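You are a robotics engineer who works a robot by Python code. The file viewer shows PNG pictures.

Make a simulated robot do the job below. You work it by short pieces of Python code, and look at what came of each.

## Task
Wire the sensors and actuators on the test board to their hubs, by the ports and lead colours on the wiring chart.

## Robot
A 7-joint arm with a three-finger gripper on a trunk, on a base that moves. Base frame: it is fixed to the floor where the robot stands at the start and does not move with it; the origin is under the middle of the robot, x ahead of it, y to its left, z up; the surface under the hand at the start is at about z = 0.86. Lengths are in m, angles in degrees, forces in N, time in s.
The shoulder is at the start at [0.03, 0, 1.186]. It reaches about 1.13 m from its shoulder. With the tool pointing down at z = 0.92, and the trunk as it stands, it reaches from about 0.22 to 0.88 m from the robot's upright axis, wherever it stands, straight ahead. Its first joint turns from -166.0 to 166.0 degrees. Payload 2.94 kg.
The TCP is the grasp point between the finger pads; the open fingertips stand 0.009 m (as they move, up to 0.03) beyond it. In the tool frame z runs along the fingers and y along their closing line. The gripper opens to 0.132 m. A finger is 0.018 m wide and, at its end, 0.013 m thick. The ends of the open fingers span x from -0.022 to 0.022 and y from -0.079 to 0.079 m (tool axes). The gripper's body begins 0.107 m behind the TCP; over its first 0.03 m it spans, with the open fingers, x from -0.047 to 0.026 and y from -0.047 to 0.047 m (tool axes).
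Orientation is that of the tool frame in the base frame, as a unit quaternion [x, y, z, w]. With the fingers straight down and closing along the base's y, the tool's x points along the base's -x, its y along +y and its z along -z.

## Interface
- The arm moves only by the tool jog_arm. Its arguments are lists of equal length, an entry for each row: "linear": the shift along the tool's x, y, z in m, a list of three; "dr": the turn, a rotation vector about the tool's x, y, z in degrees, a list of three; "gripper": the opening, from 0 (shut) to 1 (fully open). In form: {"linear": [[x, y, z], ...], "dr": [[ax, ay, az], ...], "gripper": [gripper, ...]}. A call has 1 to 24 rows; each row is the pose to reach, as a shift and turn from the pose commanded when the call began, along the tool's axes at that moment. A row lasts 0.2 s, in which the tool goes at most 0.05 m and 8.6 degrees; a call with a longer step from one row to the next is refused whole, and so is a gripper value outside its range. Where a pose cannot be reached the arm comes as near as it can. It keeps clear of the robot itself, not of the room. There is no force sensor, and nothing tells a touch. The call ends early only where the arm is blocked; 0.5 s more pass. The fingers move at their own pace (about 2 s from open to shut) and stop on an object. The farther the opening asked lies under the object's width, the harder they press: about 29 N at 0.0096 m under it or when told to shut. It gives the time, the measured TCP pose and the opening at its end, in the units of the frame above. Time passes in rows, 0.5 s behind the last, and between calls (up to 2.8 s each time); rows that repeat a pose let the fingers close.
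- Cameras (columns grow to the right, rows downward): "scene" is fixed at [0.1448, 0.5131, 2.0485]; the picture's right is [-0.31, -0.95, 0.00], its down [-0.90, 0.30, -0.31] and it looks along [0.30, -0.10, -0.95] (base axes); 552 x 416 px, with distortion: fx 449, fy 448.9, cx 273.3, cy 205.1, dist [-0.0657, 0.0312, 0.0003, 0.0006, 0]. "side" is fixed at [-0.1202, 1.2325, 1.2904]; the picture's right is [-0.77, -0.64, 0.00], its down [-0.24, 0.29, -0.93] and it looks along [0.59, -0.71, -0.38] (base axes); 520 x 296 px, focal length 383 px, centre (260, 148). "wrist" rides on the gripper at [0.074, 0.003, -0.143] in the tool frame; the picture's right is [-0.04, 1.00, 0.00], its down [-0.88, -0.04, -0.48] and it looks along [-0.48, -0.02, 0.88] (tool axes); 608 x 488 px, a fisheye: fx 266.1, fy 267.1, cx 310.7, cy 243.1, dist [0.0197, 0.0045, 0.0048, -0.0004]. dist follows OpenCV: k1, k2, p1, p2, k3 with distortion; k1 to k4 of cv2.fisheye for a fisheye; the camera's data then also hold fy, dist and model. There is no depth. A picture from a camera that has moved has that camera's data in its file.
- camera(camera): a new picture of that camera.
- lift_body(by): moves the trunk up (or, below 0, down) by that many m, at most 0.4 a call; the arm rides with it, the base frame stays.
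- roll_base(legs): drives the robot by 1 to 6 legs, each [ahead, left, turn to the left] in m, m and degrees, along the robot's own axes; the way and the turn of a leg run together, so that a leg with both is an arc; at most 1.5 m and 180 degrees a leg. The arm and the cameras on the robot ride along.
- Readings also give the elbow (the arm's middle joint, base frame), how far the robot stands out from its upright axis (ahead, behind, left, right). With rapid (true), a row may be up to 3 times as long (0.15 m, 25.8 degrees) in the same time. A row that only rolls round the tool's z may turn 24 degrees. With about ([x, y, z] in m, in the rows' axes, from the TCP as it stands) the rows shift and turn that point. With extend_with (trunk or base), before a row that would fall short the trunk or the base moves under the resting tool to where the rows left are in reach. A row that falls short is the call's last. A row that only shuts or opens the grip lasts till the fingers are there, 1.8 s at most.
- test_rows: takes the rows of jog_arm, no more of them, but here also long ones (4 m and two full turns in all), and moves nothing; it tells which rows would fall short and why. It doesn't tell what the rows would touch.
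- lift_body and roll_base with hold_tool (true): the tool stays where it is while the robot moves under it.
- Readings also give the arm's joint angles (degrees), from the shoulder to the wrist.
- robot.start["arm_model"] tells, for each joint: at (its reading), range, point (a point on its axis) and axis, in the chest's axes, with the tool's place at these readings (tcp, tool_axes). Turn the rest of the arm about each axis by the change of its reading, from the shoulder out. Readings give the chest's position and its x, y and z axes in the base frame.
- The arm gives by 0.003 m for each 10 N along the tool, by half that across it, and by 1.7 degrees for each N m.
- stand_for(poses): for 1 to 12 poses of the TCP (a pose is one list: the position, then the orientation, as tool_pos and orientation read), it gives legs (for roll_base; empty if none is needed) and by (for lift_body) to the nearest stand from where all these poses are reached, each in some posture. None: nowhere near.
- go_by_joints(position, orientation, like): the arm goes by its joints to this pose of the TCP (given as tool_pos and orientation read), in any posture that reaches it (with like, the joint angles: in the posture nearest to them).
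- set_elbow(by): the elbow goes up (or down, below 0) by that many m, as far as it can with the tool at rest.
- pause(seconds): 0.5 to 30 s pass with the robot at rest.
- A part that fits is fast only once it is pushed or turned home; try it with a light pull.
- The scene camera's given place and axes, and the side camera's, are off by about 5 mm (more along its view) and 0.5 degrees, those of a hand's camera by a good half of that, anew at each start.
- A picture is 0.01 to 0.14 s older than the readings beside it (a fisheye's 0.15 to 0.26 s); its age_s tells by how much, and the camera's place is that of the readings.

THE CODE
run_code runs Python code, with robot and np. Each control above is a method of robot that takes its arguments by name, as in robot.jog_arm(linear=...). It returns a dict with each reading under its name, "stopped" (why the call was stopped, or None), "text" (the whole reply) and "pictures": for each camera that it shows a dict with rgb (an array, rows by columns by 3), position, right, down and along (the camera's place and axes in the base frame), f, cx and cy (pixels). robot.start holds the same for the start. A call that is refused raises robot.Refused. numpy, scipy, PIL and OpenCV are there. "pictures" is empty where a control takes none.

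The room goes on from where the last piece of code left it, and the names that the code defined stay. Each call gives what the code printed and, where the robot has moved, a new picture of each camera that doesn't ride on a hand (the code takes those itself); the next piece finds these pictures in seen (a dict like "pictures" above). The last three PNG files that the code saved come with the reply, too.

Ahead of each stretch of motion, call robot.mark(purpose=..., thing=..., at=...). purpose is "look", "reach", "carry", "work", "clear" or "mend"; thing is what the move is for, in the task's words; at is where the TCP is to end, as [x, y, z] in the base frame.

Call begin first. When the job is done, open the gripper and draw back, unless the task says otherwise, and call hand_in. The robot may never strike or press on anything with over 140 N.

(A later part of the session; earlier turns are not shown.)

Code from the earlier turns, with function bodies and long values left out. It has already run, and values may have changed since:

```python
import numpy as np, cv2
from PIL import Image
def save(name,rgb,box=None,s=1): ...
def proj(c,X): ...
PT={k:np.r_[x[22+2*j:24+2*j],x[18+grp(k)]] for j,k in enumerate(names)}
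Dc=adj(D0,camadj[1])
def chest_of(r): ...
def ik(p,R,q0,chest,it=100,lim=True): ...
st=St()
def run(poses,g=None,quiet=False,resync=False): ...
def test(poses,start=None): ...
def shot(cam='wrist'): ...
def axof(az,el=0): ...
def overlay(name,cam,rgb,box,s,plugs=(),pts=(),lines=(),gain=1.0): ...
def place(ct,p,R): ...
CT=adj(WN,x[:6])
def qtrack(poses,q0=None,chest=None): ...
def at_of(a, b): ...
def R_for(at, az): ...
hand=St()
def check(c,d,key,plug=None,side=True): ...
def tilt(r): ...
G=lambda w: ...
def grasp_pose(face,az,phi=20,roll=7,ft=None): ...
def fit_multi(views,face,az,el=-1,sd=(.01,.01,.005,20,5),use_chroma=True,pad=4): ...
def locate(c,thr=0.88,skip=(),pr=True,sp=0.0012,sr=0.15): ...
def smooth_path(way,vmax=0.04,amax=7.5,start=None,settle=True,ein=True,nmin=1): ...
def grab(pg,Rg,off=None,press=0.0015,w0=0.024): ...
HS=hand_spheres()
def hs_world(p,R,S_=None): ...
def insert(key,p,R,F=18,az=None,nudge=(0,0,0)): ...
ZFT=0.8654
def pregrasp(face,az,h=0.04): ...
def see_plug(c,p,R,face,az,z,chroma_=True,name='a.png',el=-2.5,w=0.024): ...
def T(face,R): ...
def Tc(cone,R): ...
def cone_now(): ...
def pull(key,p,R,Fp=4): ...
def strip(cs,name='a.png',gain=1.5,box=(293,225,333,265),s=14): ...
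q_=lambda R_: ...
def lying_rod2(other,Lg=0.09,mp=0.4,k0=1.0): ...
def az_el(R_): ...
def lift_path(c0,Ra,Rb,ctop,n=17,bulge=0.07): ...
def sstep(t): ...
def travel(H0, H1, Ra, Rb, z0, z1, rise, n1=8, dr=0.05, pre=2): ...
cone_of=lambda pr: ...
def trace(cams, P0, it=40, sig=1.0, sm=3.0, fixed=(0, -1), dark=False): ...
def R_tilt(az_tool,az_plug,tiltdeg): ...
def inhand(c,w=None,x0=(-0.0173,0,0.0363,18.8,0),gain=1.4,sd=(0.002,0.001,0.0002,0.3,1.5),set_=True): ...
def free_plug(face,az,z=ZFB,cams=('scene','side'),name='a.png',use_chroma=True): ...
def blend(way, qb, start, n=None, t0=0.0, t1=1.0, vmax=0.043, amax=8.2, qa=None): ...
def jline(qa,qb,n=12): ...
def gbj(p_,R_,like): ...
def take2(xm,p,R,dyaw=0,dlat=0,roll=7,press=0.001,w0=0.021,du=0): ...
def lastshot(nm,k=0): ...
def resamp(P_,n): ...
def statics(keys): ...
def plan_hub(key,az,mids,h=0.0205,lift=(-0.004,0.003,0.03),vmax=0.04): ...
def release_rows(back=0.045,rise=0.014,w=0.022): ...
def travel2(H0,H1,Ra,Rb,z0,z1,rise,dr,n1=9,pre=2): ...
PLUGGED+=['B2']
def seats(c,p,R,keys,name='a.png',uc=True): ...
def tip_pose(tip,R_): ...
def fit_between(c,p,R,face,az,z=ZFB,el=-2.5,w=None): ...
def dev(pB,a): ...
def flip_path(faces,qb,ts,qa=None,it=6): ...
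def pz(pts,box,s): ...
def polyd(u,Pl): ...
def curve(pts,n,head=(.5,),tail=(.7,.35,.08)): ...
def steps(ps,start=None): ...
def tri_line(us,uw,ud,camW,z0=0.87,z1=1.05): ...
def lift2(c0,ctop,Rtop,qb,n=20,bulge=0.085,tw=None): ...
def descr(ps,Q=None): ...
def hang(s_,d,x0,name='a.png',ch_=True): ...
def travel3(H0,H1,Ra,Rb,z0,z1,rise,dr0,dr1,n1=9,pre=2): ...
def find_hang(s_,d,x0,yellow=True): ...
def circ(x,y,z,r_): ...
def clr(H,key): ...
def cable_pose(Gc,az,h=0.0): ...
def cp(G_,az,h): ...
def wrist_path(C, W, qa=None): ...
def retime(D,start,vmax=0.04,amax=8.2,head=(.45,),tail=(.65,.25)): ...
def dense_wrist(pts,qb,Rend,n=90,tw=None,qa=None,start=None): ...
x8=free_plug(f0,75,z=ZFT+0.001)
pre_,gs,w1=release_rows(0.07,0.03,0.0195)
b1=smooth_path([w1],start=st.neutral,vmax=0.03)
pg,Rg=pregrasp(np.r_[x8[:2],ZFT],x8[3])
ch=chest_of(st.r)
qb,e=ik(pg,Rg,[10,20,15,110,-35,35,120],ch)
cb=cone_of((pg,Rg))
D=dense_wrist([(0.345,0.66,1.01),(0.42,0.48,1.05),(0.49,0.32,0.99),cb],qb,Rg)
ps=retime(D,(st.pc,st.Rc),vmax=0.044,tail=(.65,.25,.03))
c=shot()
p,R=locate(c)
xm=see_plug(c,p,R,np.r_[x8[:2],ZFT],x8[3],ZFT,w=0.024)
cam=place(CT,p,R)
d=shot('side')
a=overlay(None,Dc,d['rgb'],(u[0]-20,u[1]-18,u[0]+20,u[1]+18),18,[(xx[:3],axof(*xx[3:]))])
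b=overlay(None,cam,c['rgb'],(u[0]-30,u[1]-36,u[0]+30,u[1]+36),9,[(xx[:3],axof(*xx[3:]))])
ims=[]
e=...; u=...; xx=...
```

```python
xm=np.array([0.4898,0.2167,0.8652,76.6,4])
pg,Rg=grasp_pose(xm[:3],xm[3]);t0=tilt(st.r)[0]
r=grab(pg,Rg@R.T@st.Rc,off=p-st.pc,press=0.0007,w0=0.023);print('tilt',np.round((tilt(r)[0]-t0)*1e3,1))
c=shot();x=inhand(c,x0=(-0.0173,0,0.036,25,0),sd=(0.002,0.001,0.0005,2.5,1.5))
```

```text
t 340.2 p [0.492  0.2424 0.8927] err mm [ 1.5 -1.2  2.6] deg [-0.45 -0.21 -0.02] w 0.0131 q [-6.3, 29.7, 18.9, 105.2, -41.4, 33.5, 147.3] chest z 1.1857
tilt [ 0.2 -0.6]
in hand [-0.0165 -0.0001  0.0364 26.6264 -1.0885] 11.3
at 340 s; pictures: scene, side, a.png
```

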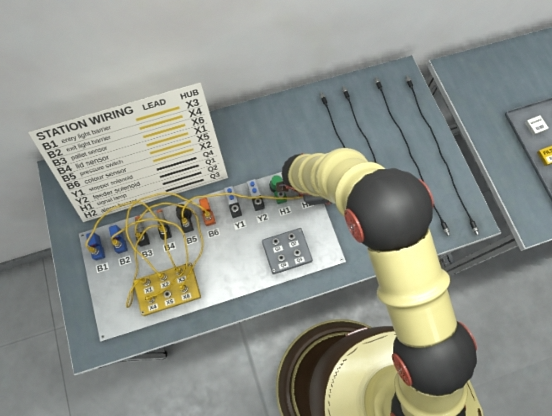

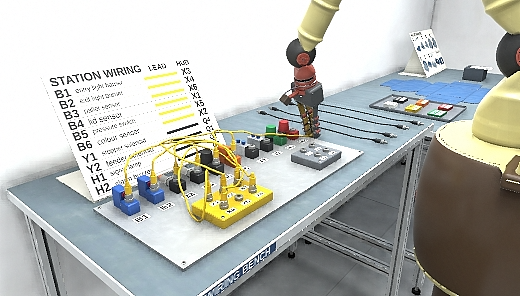

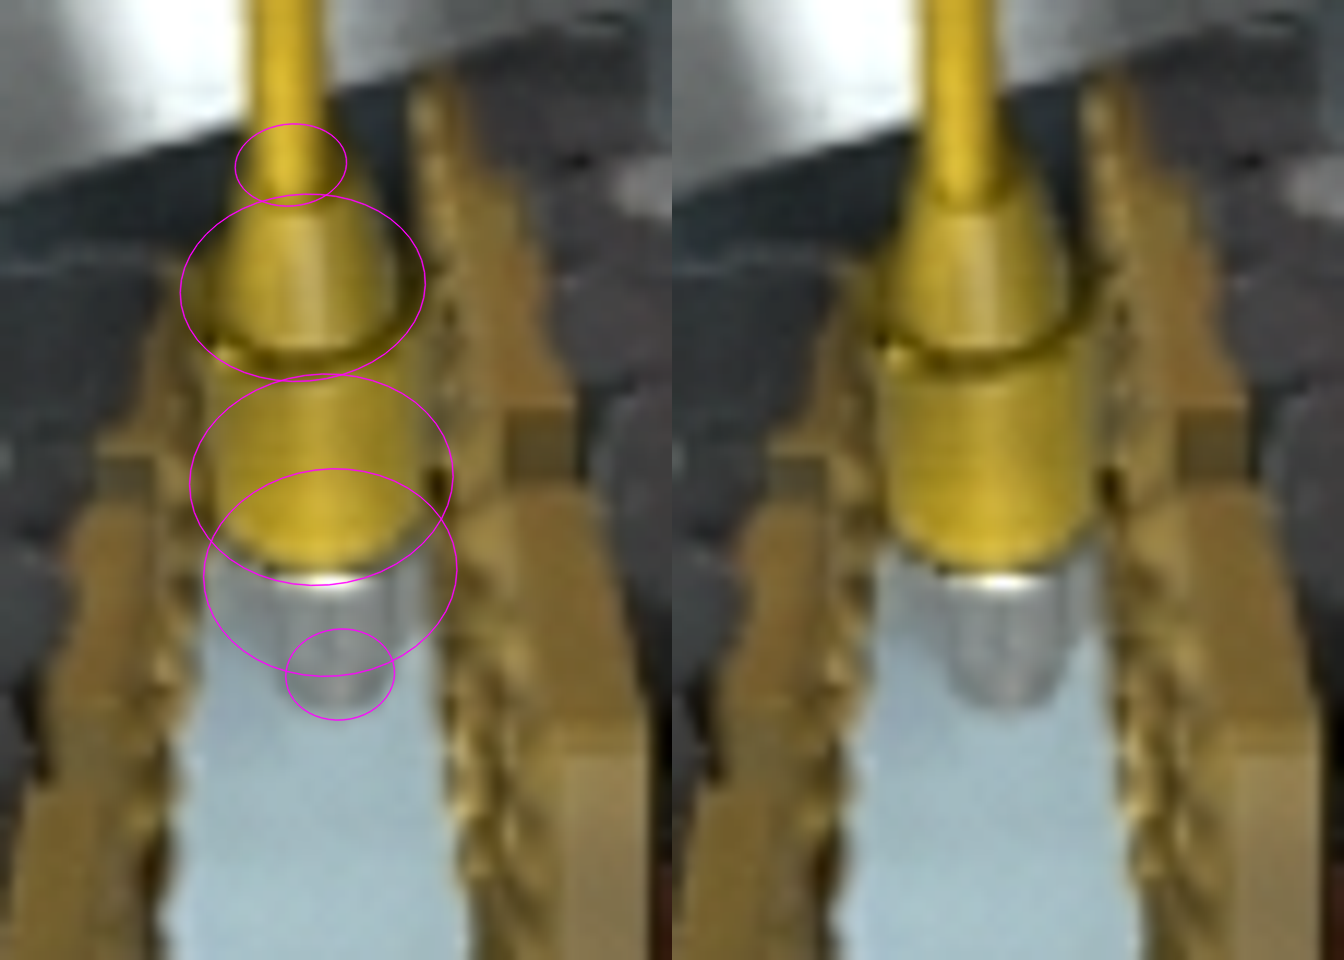

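```python
hand.ft=np.array([-0.0165,-0.0003,0.0364]);hand.at=at_of(26.0,-0.8)
ch=chest_of(st.r);Rd=R_for(hand.at,0);c0=cone_now()
print(np.round(ik(*T(PT['X5'],Rd),[-70,25,35,100,75,-65,165],ch)[0]))
Pm=Tc((0.45,0.735,1.19),R_tilt(-4,0,6));qb,e=ik(*Pm,[-63,12,12,113,96,-54,130],ch);print(np.round(qb),e)
D=dense_wrist([c0+[0.004,0.025,0.085],(0.52,0.42,1.135),(0.515,0.59,1.23),(0.45,0.735,1.19)],qb,Pm[1])
ps=retime(D,(st.pc,st.Rc),vmax=0.038);print(len(ps),steps(ps));descr(ps);tx=test(ps);print(tx)
```

```text
[-73.  28.  37. 101.  79. -61. 166.]
[-63.  17.  10. 107. 102. -53. 124.] 9.744501251750663e-06
21 (np.float64(0.0373), np.float64(8.04))
[0.495 0.255 0.879] plug az   76 tilt  81 | fingers az  -82 pitch  71 [ -6.  28.  18. 106. -37.  32. 145.   0.]
[0.496 0.262 0.907] plug az   72 tilt  75 | fingers az  -70 pitch  75 [ -4.  24.  17. 110. -31.  28. 144.   0.]
[0.498 0.271 0.935] plug az   68 tilt  69 | fingers az  -49 pitch  77 [ -3.  20.  16. 113. -25.  25. 143.   0.]
[0.5   0.283 0.964] plug az   65 tilt  63 | fingers az  -26 pitch  76 [ -2.  16.  16. 116. -19.  21. 142.   0.]
[0.502 0.299 0.993] plug az   62 tilt  57 | fingers az   -9 pitch  72 [ -2.  12.  15. 120. -12.  16. 141.   0.]
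[0.506 0.318 1.022] plug az   60 tilt  50 | fingers az    1 pitch  67 [ -3.   8.  14. 123.  -4.  12. 140.   0.]
[0.509 0.341 1.053] plug az   59 tilt  43 | fingers az    6 pitch  61 [ -5.   4.  14. 126.   4.   7. 138.   0.]
[0.513 0.367 1.082] plug az   59 tilt  37 | fingers az    9 pitch  55 [ -8.  -0.  16. 127.  13.   3. 136.   0.]
[0.517 0.394 1.11 ] plug az   60 tilt  31 | fingers az   10 pitch  50 [-11.  -3.  17. 128.  19.  -2. 137.   0.]
[0.52  0.422 1.137] plug az   62 tilt  25 | fingers az   11 pitch  44 [-15.  -3.  13. 131.  26.  -7. 137.   0.]
[0.523 0.451 1.161] plug az   64 tilt  20 | fingers az   11 pitch  40 [-20.  -3.  11. 132.  33. -13. 136.   0.]
[0.525 0.481 1.184] plug az   67 tilt  16 | fingers az   11 pitch  36 [-25.  -2.   9. 133.  41. -17. 134.   0.]
[0.525 0.512 1.204] plug az   71 tilt  12 | fingers az   10 pitch  32 [-30.  -1.   8. 132.  49. -22. 133.   0.]
[0.523 0.546 1.219] plug az   75 tilt   9 | fingers az   10 pitch  30 [-35.   1.   6. 131.  57. -27. 132.   0.]
[0.517 0.58  1.229] plug az   77 tilt   6 | fingers az    9 pitch  28 [-41.   3.   5. 129.  64. -31. 131.   0.]
[0.508 0.615 1.23 ] plug az   72 tilt   4 | fingers az    7 pitch  28 [-46.   6.   4. 127.  72. -36. 129.   0.]
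[0.495 0.648 1.225] plug az   54 tilt   3 | fingers az    5 pitch  28 [-51.   9.   4. 124.  79. -40. 128.   0.]
[0.48  0.679 1.215] plug az   29 tilt   3 | fingers az    3 pitch  29 [-56.  13.   3. 120.  87. -45. 127.   0.]
[0.464 0.709 1.202] plug az   11 tilt   5 | fingers az   -1 pitch  30 [-60.  17.   2. 116.  94. -49. 126.   0.]
[0.454 0.728 1.193] plug az    3 tilt   6 | fingers az   -3 pitch  32 [-63.  20.   2. 113.  99. -52. 125.   0.]
[0.45  0.735 1.19 ] plug az   -0 tilt   6 | fingers az   -4 pitch  32 [-63.  21.   2. 112. 101. -53. 124.   0.]
every row is in reach
at 340 s; pictures: scene, side
```

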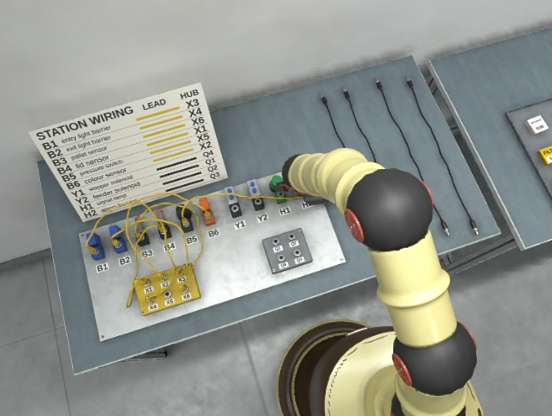

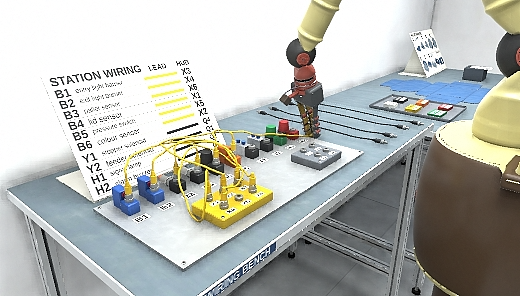

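```python
robot.mark(purpose='carry',thing='yellow lead from B5 to port X5',at=T(PT['X5']+[0,0,0.02],Rd)[0].tolist())
r=run(ps)
c=shot();d=shot('side');s_=shot('scene')
save('a.png',d['rgb'],(100,0,340,230),4.5);save('b.png',s_['rgb'],(60,100,320,340),4.5);save('c.png',c['rgb'],None,1.5)
```

```text
t 344.9 p [0.4237 0.7348 1.186 ] err mm [-0.3 -1.4  0. ] deg [-0.4  -0.06 -0.17] w 0.0131 q [-63.1, 17.1, 7.6, 109.2, 101.0, -53.1, 123.9] chest z 1.1865
at 345 s; pictures: scene, side, a.png, b.png, c.png
```

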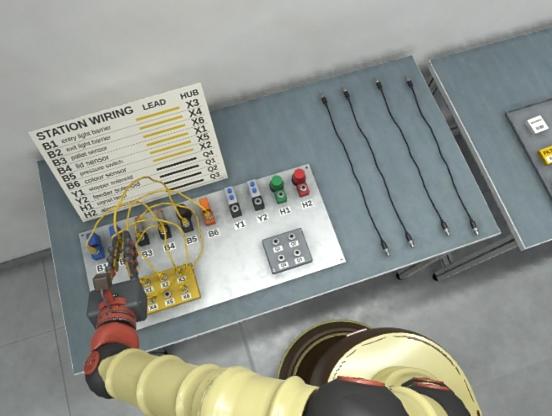

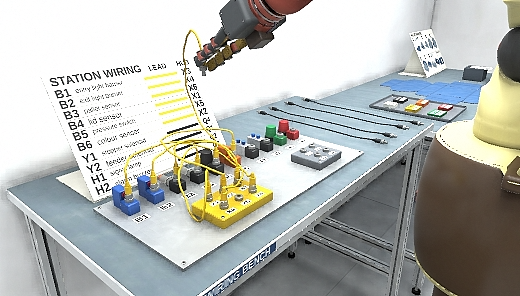

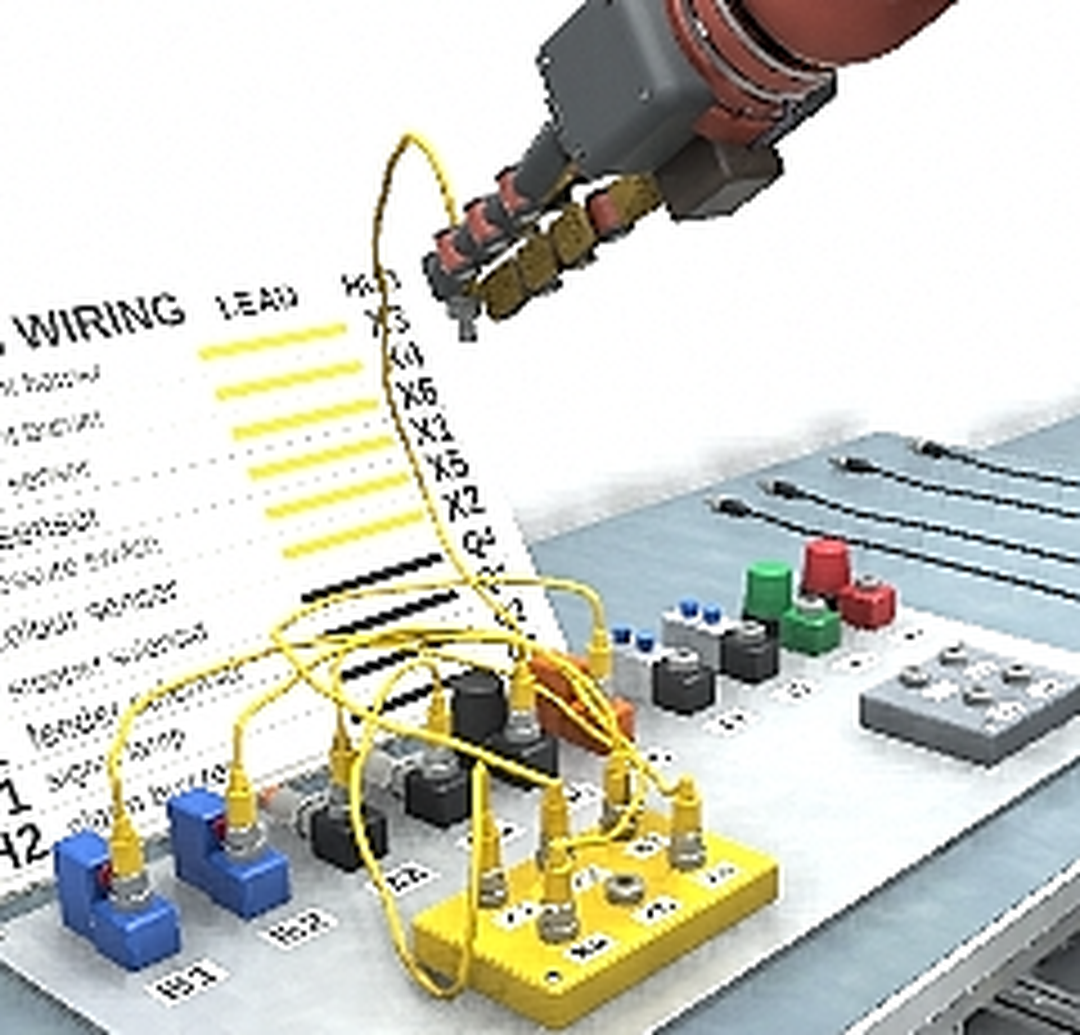

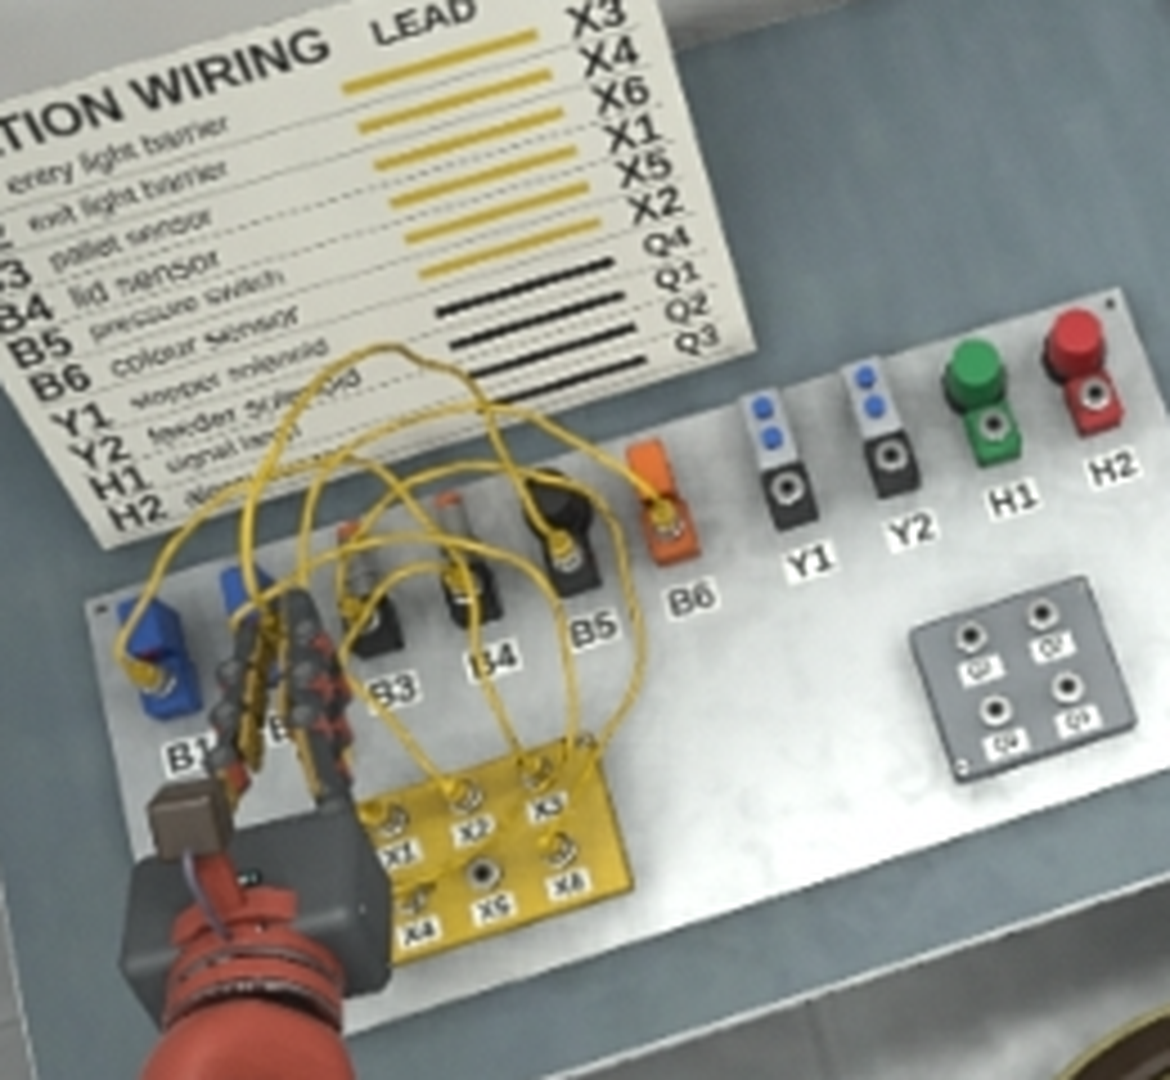

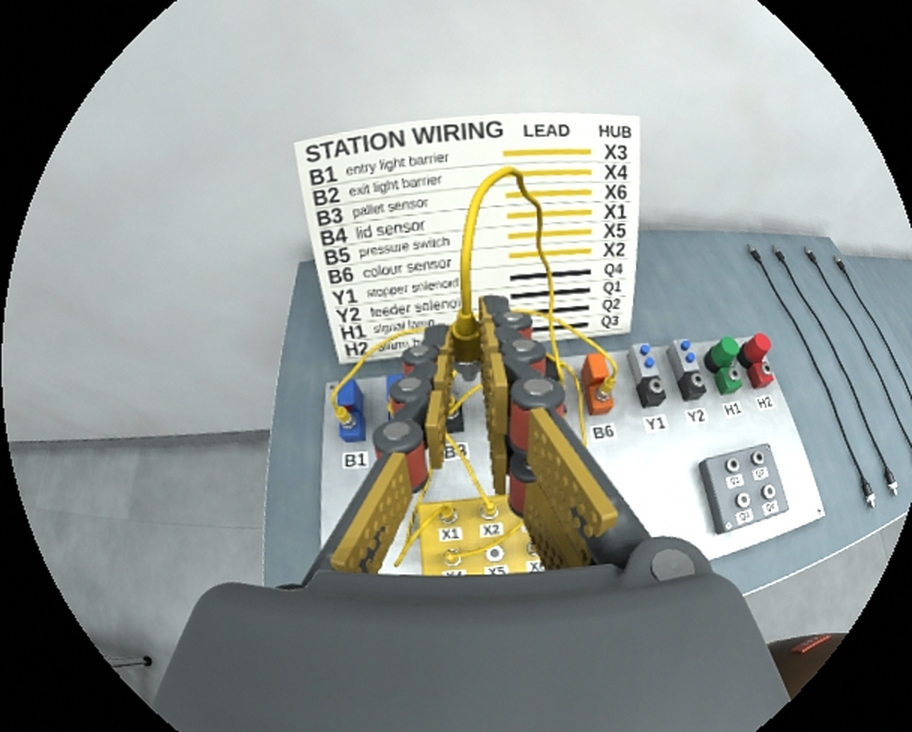

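```python
way=[Tc((0.385,0.742,1.07),R_for(hand.at,-1)),T(PT['X5']+[-0.004,0,0.06],Rd),T(PT['X5']+[0,0,0.023],Rd)]
ps=smooth_path(way,vmax=0.032);print(len(ps),steps(ps),np.round(qtrack(ps)[-1]));tx=test(ps);print(tx)
if 'every row' in tx:
    r=run(ps)
    c=shot();d=shot('side');s_=shot('scene');x=inhand(c,x0=(-0.0165,-0.0003,0.0364,26,-0.8),sd=(0.002,0.001,0.0003,1.5,1.5));p,R=check(c,d,'X5')
    save('c.png',c['rgb'],(180,60,480,330),3.5)
```

```text
11 (np.float64(0.0306), np.float64(1.48)) [-72.  32.  25. 110.  78. -61. 167.   0.]
every row is in reach
t 347.4 p [0.3409 0.721  0.9518] err mm [ 0.6 -2.   0.1] deg [-0.08  0.15 -0.11] w 0.0131 q [-71.9, 30.4, 27.0, 109.4, 78.7, -60.7, 166.6] chest z 1.1862
in hand [-0.016  -0.0003  0.0364 27.3194  0.6277] 19.0
  locate ['H1', 'H2', 'Q1', 'Q2', 'Q3', 'Q4', 'X5', 'Y1', 'Y2'] d mm [-0.1  0.6  0.1] deg [-0.06 -0.12 -0.11] max res px 0.18 | true-cmd [-0.1 -1.5  0.5] [-0.16  0.03 -0.17]
tip-socket mm [ 0.4 -1.4 10.9] axis [-1.3 -1.3]
at 348 s; pictures: scene, side, a.png, b.png, c.png
```

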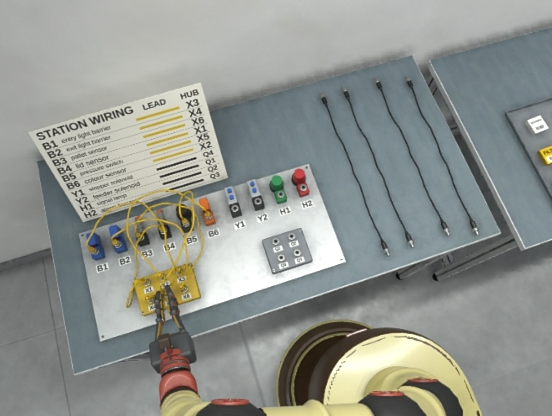

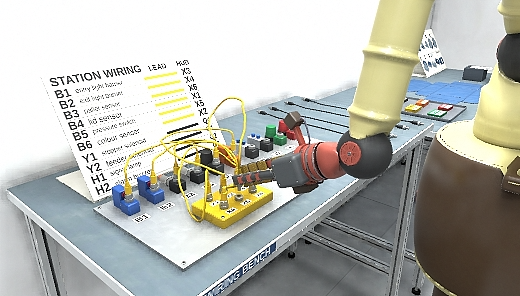

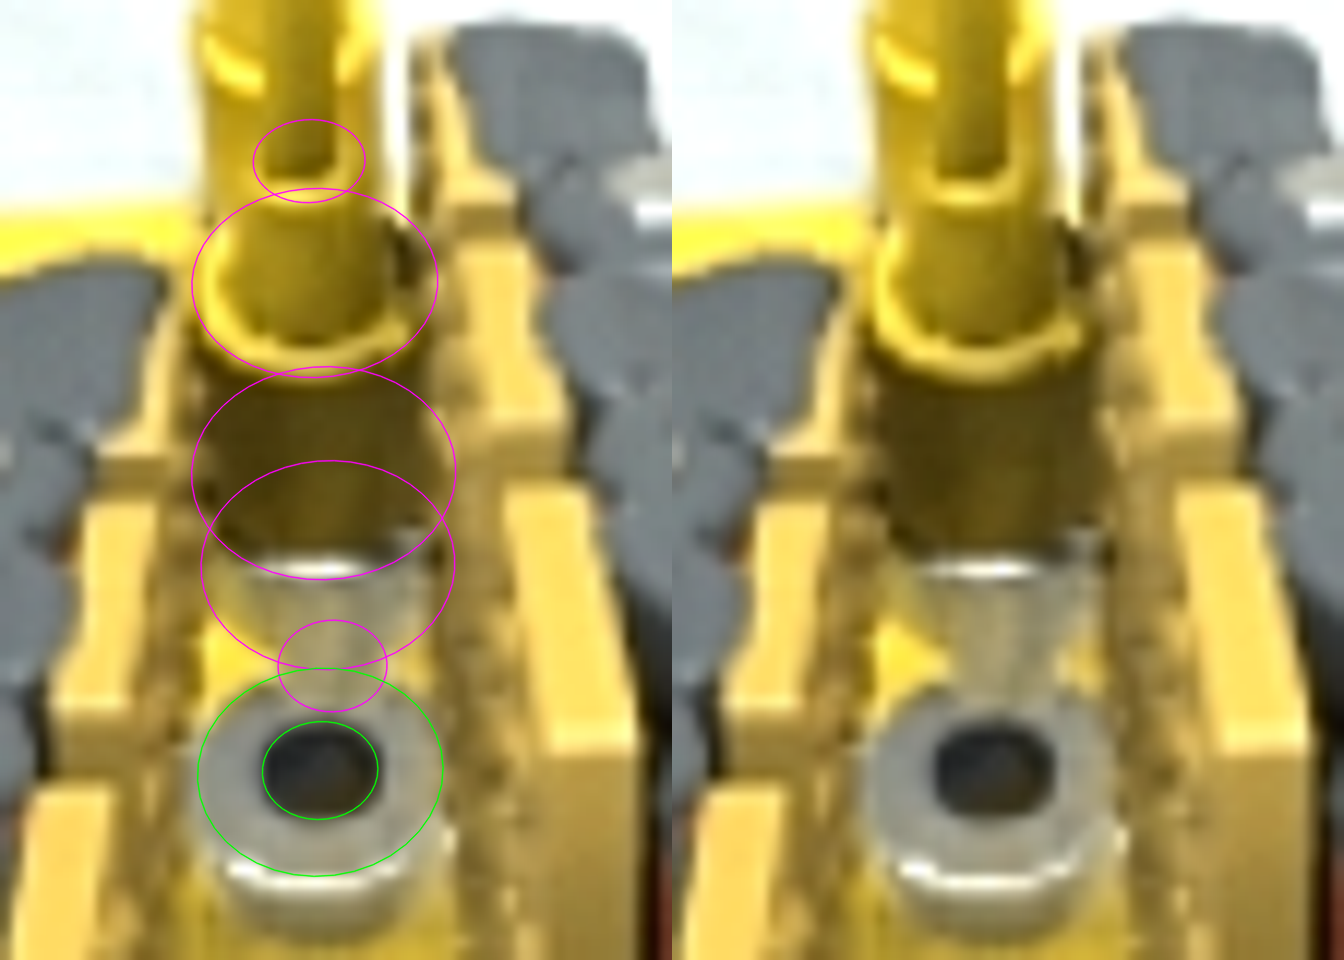

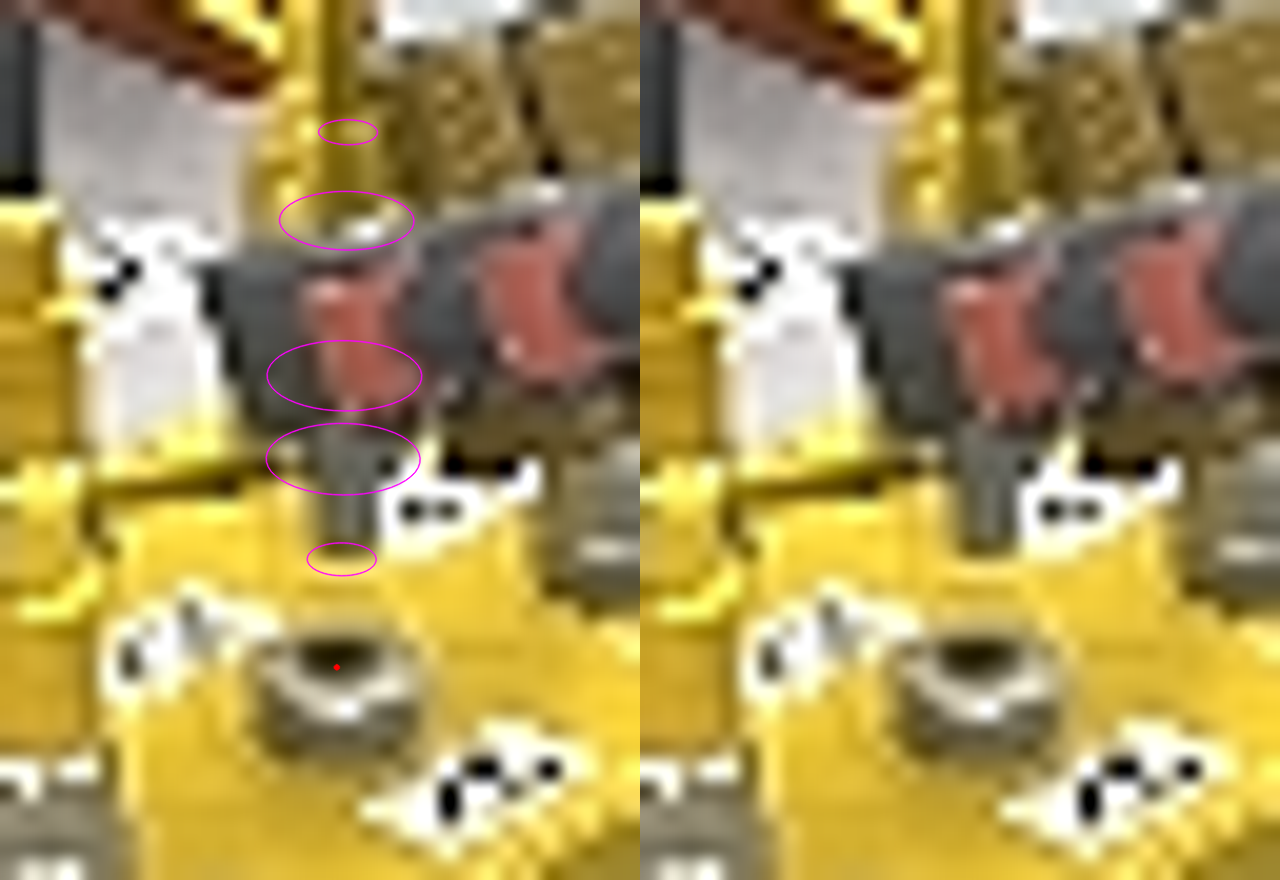

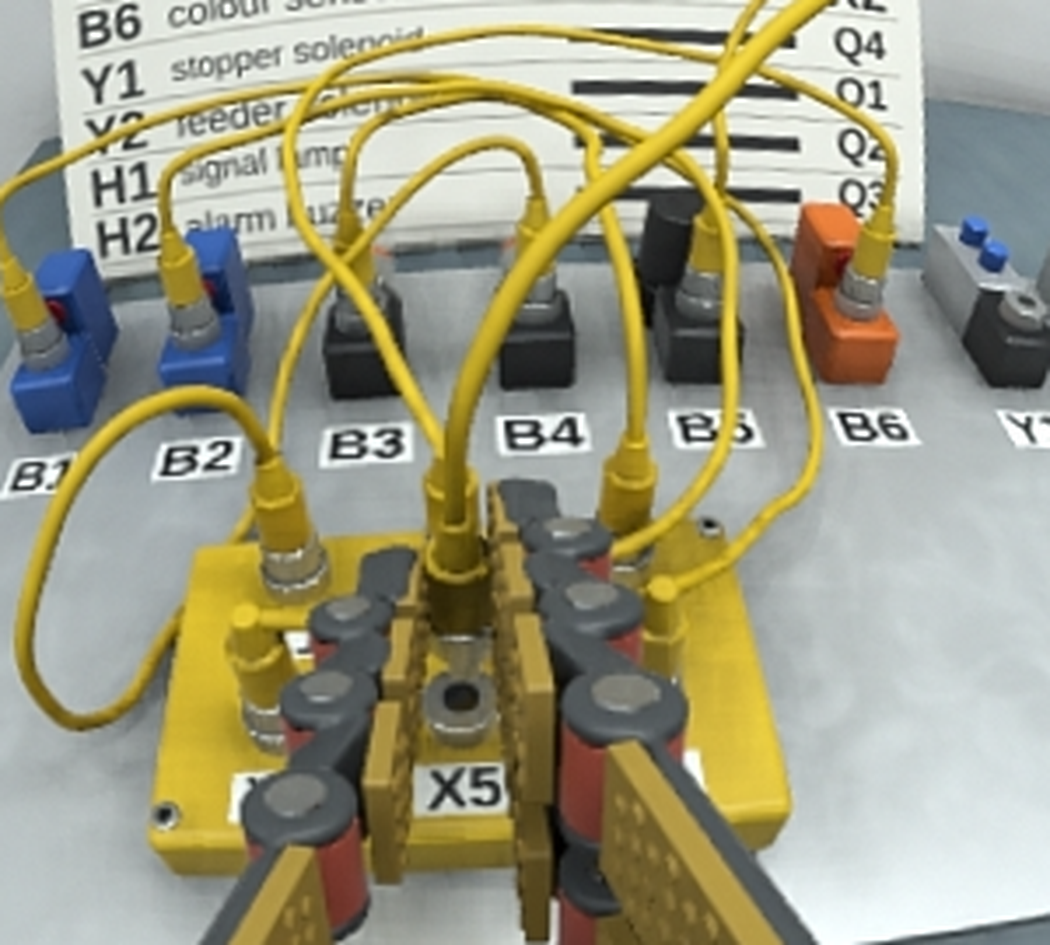

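```python
hand.ft=np.array([-0.0162,-0.0004,0.0364]);hand.at=at_of(26.6,0.0)
r=insert('X5',p,R,F=13,az=0)
cA=shot();d=shot('side');p,R=check(cA,d,'X5',side=False)
```

```text
t 349.8 p [0.3407 0.722  0.9291] err mm [ 1.2 -1.7  7.7] deg [ 0.04 -1.42 -0.24] w 0.0129 q [-72.0, 33.3, 28.1, 107.1, 77.9, -60.9, 167.4] chest z 1.1859
tilt change [-0.8 -2. ]
  locate ['H1', 'H2', 'Q1', 'Q2', 'Q3', 'Y1', 'Y2'] d mm [-0.3  0.8 -0.6] deg [ 0.   -0.02 -0.05] max res px 0.13 | true-cmd [ 0.1 -0.9  7.1] [ 0.02 -1.51 -0.27]
tip-socket mm [ -0.4  -0.4 -12.9] axis [-0.5  0.1]
at 350 s; pictures: scene, side, a.png
```

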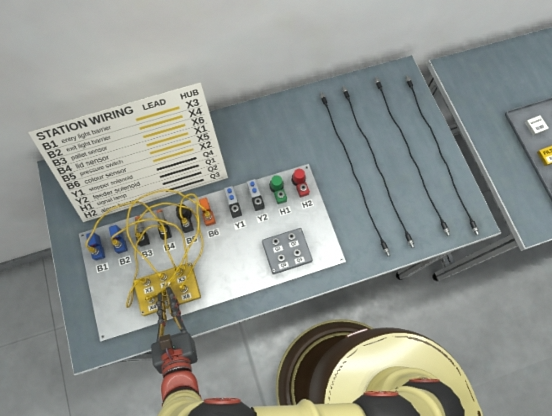

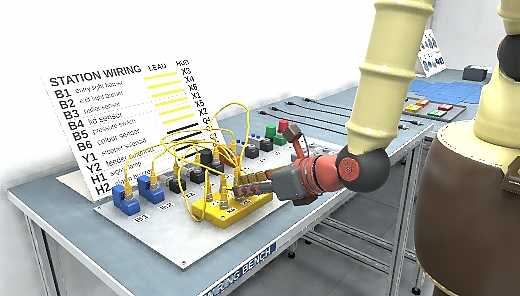

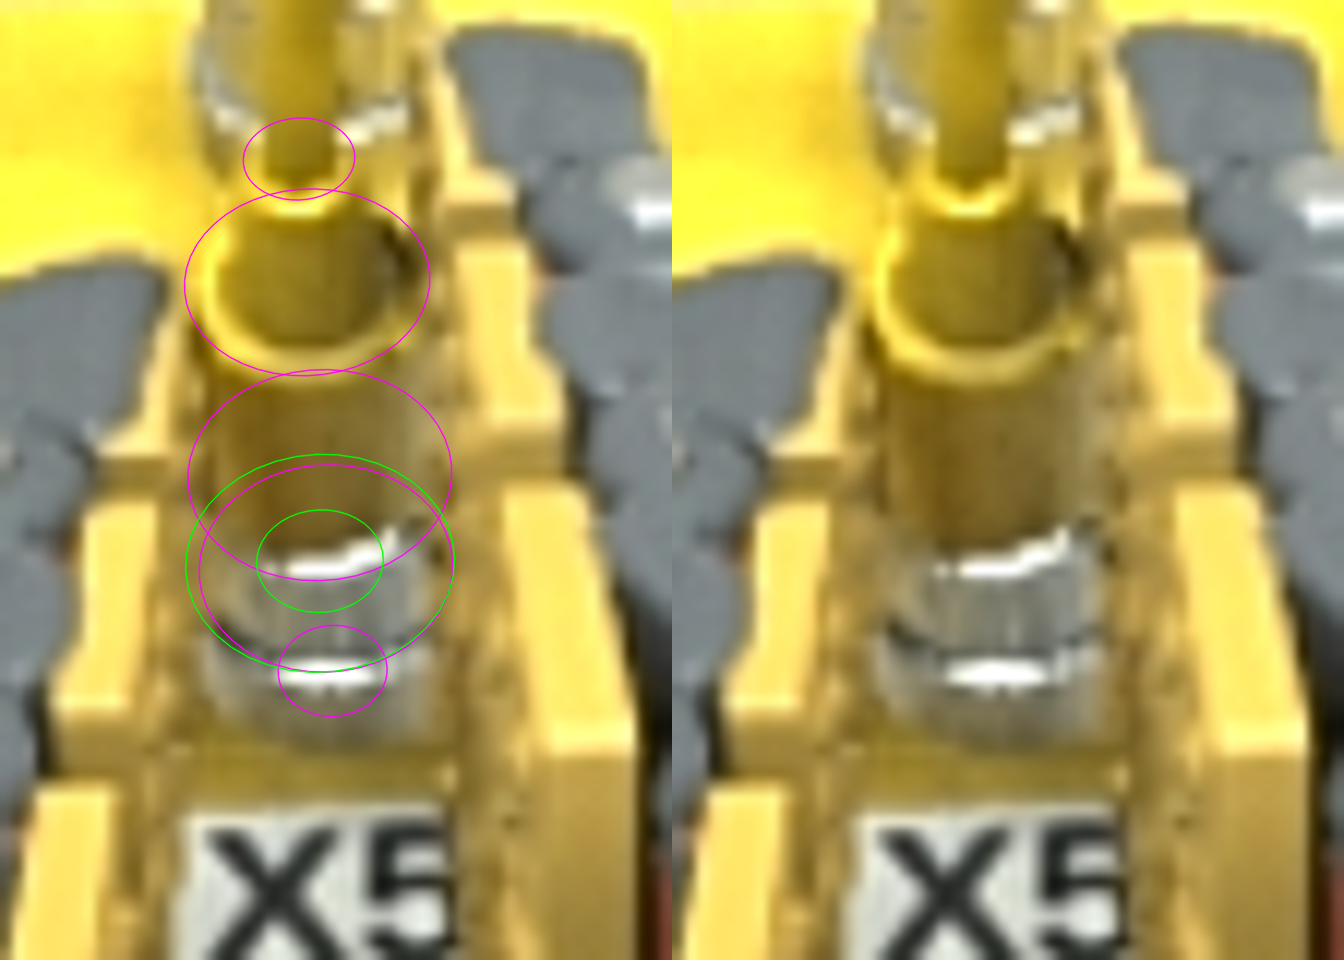

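```python
r=pull('X5',p,R,Fp=4)
c=shot();p,R=locate(c);strip([cA,c]);print((p+R@hand.ft-PT['X5'])*1e3)
s_=shot('scene');d=shot('side');camW=place(CT,p,R)
save('b.png',s_['rgb'],(120,150,360,330),5);save('c.png',d['rgb'],(160,80,320,220),7)
```

```text
t 350.6 p [0.3409 0.722  0.9292] err mm [-0.  -2.9 -1.2] deg [-0.51  0.23 -0.19] w 0.0129 q [-72.0, 32.7, 28.2, 107.5, 77.8, -60.6, 167.4] chest z 1.1872
tilt change [0.4 0. ]
  locate ['H1', 'H2', 'Q1', 'Q2', 'Q3', 'Y1', 'Y2'] d mm [-0.1  1.6 -0.3] deg [ 0.02 -0.14  0.01] max res px 0.1 | true-cmd [-1.  -1.9 -1.8] [-0.5   0.06 -0.15]
[-0.3708 -0.2023  0.0323]
at 351 s; pictures: scene, side, a.png, b.png, c.png
```

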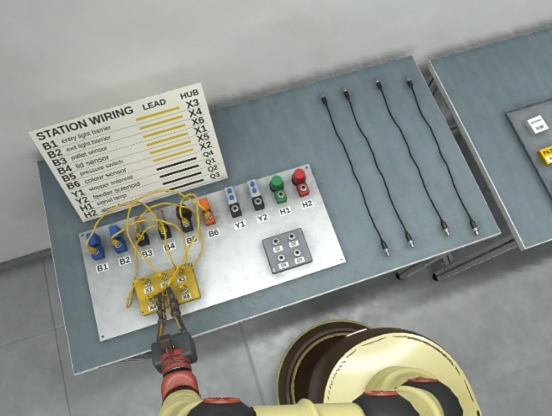

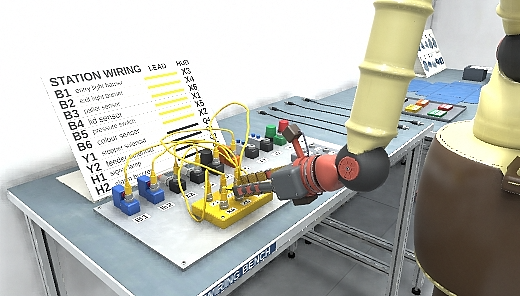

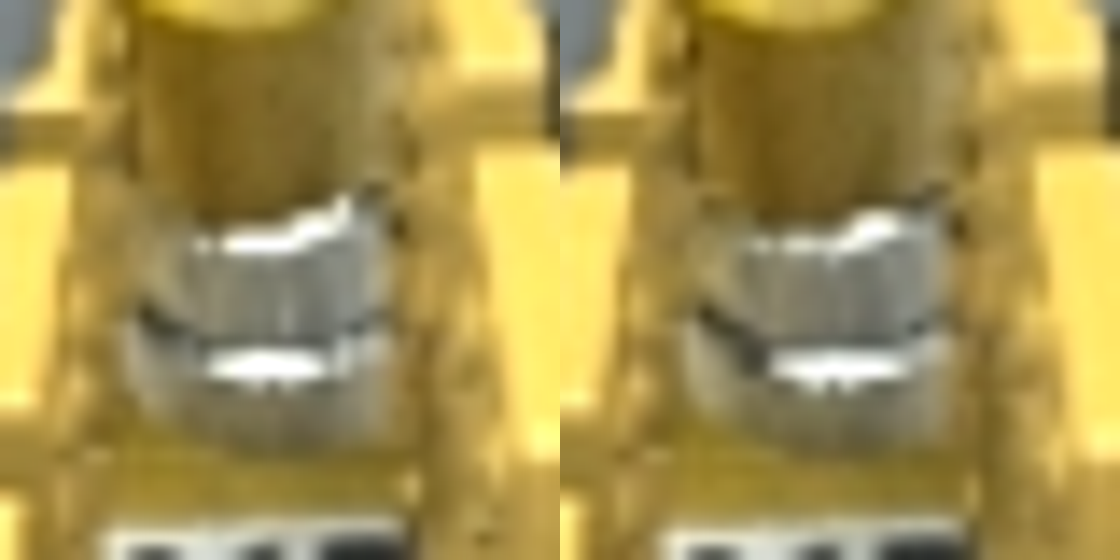

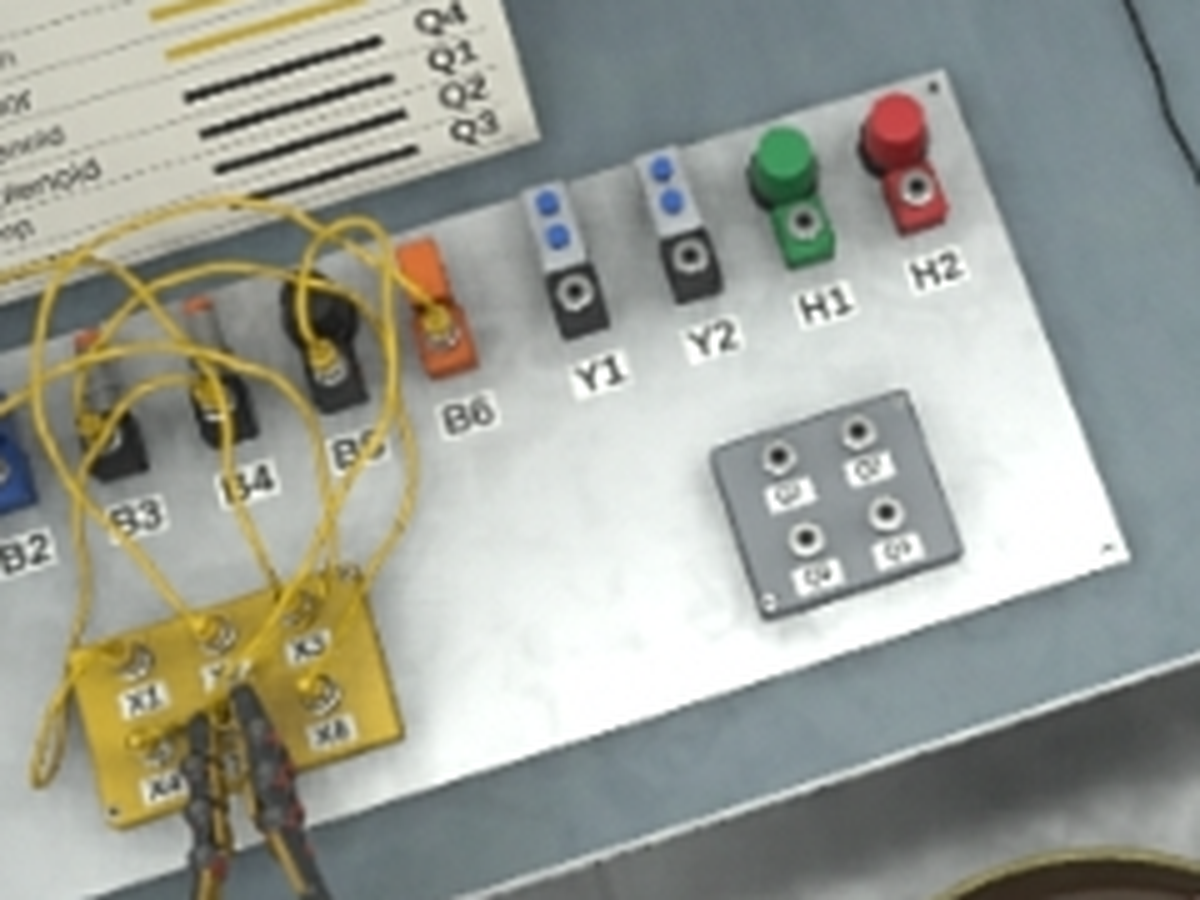

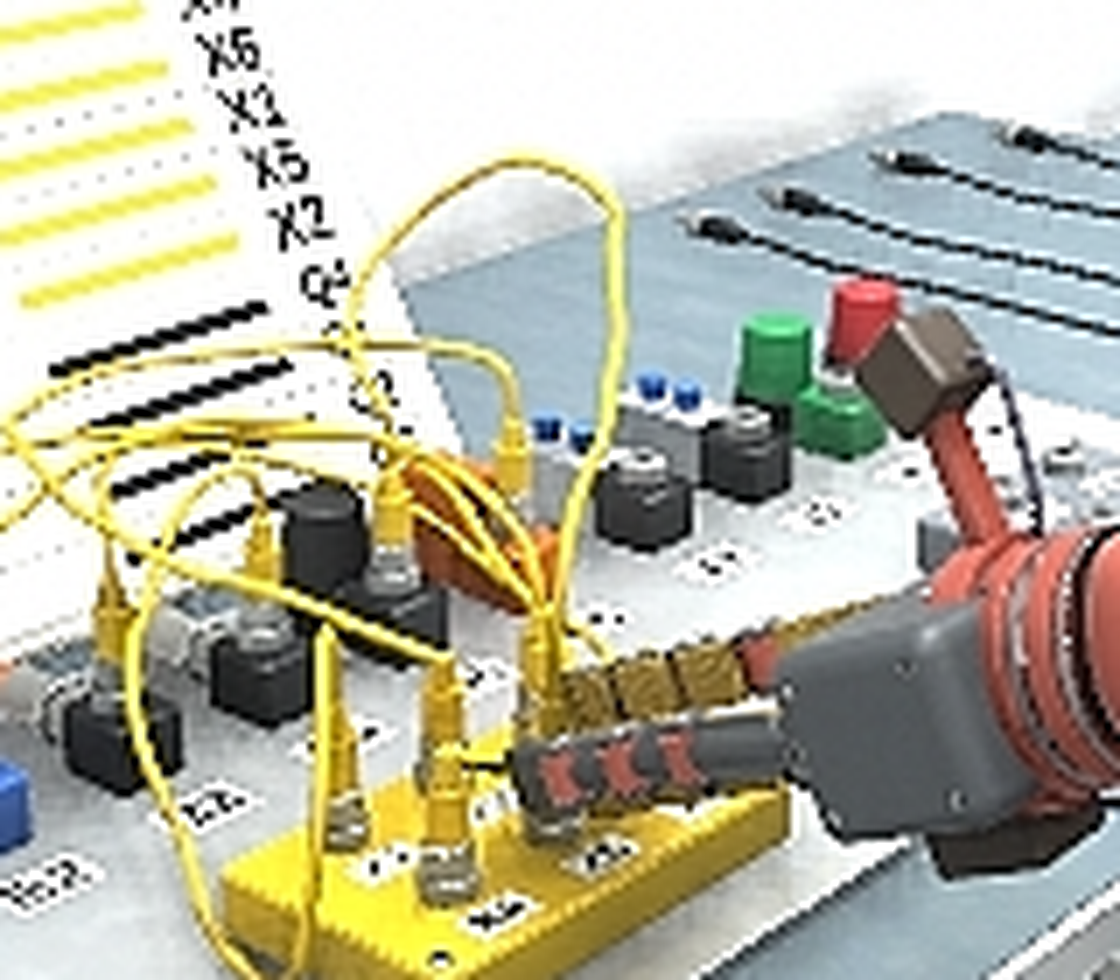

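```python
PLUGGED.append('X5')
H=hs_world(p,R);im=overlay(None,Dc,d['rgb'],(215,110,385,220),7)
for h in H:
    u=(proj(Dc,h[:3])[0]-[215,110]+.5)*7;cv2.circle(im,(int(u[0]),int(u[1])),int(h[3]*383/((h[:3]-Dc['position'])@Dc['along'])*7),(255,0,255),1)
Image.fromarray(im).save('a.png')
print(np.round(HS[HS[:,2]<-0.1],3))
ftk,atk=hand.ft.copy(),hand.at.copy();hand.ft=np.array([-0.0178,0,0.0363]);hand.at=at_of(19,0);ch=chest_of(st.r)
for key,azs in [('Y1',(40,45,55)),('Y2',(40,50)),('H1',(35,45)),('H2',(35,45)),('Q1',(80,90)),('Q2',(80,90)),('Q3',(80,90)),('Q4',(75,90))]:
    for az in azs:
        P_=T(PT[key],R_for(hand.at,az));q,e=ik(*P_,[0,30,30,115,120,75,5],ch);H=hs_world(*P_);m=(H[:,0]>.32)&(H[:,0]<.445)&(H[:,1]>.325)&(H[:,1]<.465)
        print(key,az,np.round(q),round(e,4),'lowest over hub',np.round((H[m,2]-H[m,3]).min(),3) if m.any() else None)
hand.ft,hand.at=ftk,atk
```

```text
[[ 0.    -0.031 -0.101  0.01 ]
 [ 0.    -0.033 -0.11   0.01 ]
 [-0.013  0.031 -0.101  0.01 ]
 [-0.013  0.033 -0.11   0.01 ]
 [ 0.013  0.031 -0.101  0.01 ]
 [ 0.013  0.033 -0.11   0.01 ]
 [ 0.002 -0.024 -0.13   0.025]
 [ 0.002  0.    -0.13   0.025]
 [ 0.002  0.024 -0.13   0.025]
 [-0.027  0.    -0.13   0.02 ]
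 [ 0.002 -0.024 -0.155  0.025]
 [ 0.002  0.    -0.155  0.025]
 [ 0.002  0.024 -0.155  0.025]
 [-0.027  0.    -0.155  0.02 ]
 [ 0.     0.    -0.2    0.042]
 [ 0.     0.    -0.268  0.055]
 [ 0.08   0.003 -0.155  0.02 ]
 [ 0.05   0.003 -0.17   0.01 ]]
Y1 40 [ -5.  32.  34. 116. 145.  73.  -1.] 0.0 lowest over hub 0.925
Y1 45 [ -2.  33.  33. 115. 137.  72.  -0.] 0.0 lowest over hub 0.925
Y1 55 [  3.  35.  30. 111. 121.  69.   3.] 0.0 lowest over hub 0.925
Y2 40 [  6.  32.  34. 116. 135.  73.  -2.] 0.0 lowest over hub 0.925
Y2 50 [ 10.  35.  31. 112. 119.  70.   2.] 0.0 lowest over hub 0.946
H1 35 [ 13.  32.  34. 117. 132.  73.  -2.] 0.0 lowest over hub 0.94
H1 45 [ 18.  34.  32. 113. 117.  71.   1.] 0.0 lowest over hub None
H2 35 [ 23.  33.  33. 115. 122.  72.  -1.] 0.0 lowest over hub None
H2 45 [ 26.  36.  30. 111. 108.  70.   4.] 0.0 lowest over hub None
Q1 80 [ 19.  37.  28. 109.  79.  72.   5.] 0.0 lowest over hub 0.897
Q1 90 [ 18.  40.  25. 104.  69.  75.  10.] 0.0 lowest over hub 0.897
Q2 80 [ 25.  38.  27. 108.  73.  73.   7.] 0.0 lowest over hub 0.897
Q2 90 [ 23.  42.  24. 102.  64.  76.  11.] 0.0 lowest over hub 0.897
Q3 80 [ 22.  35.  31. 114.  78.  71.   0.] 0.0 lowest over hub 0.897
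Q3 90 [ 20.  38.  28. 109.  69.  73.   5.] 0.0 lowest over hub 0.897
Q4 75 [ 28.  34.  31. 115.  77.  71.  -1.] 0.0 lowest over hub 0.897
Q4 90 [ 25.  39.  27. 107.  63.  74.   7.] 0.0 lowest over hub 0.897
at 351 s; pictures: a.png
```

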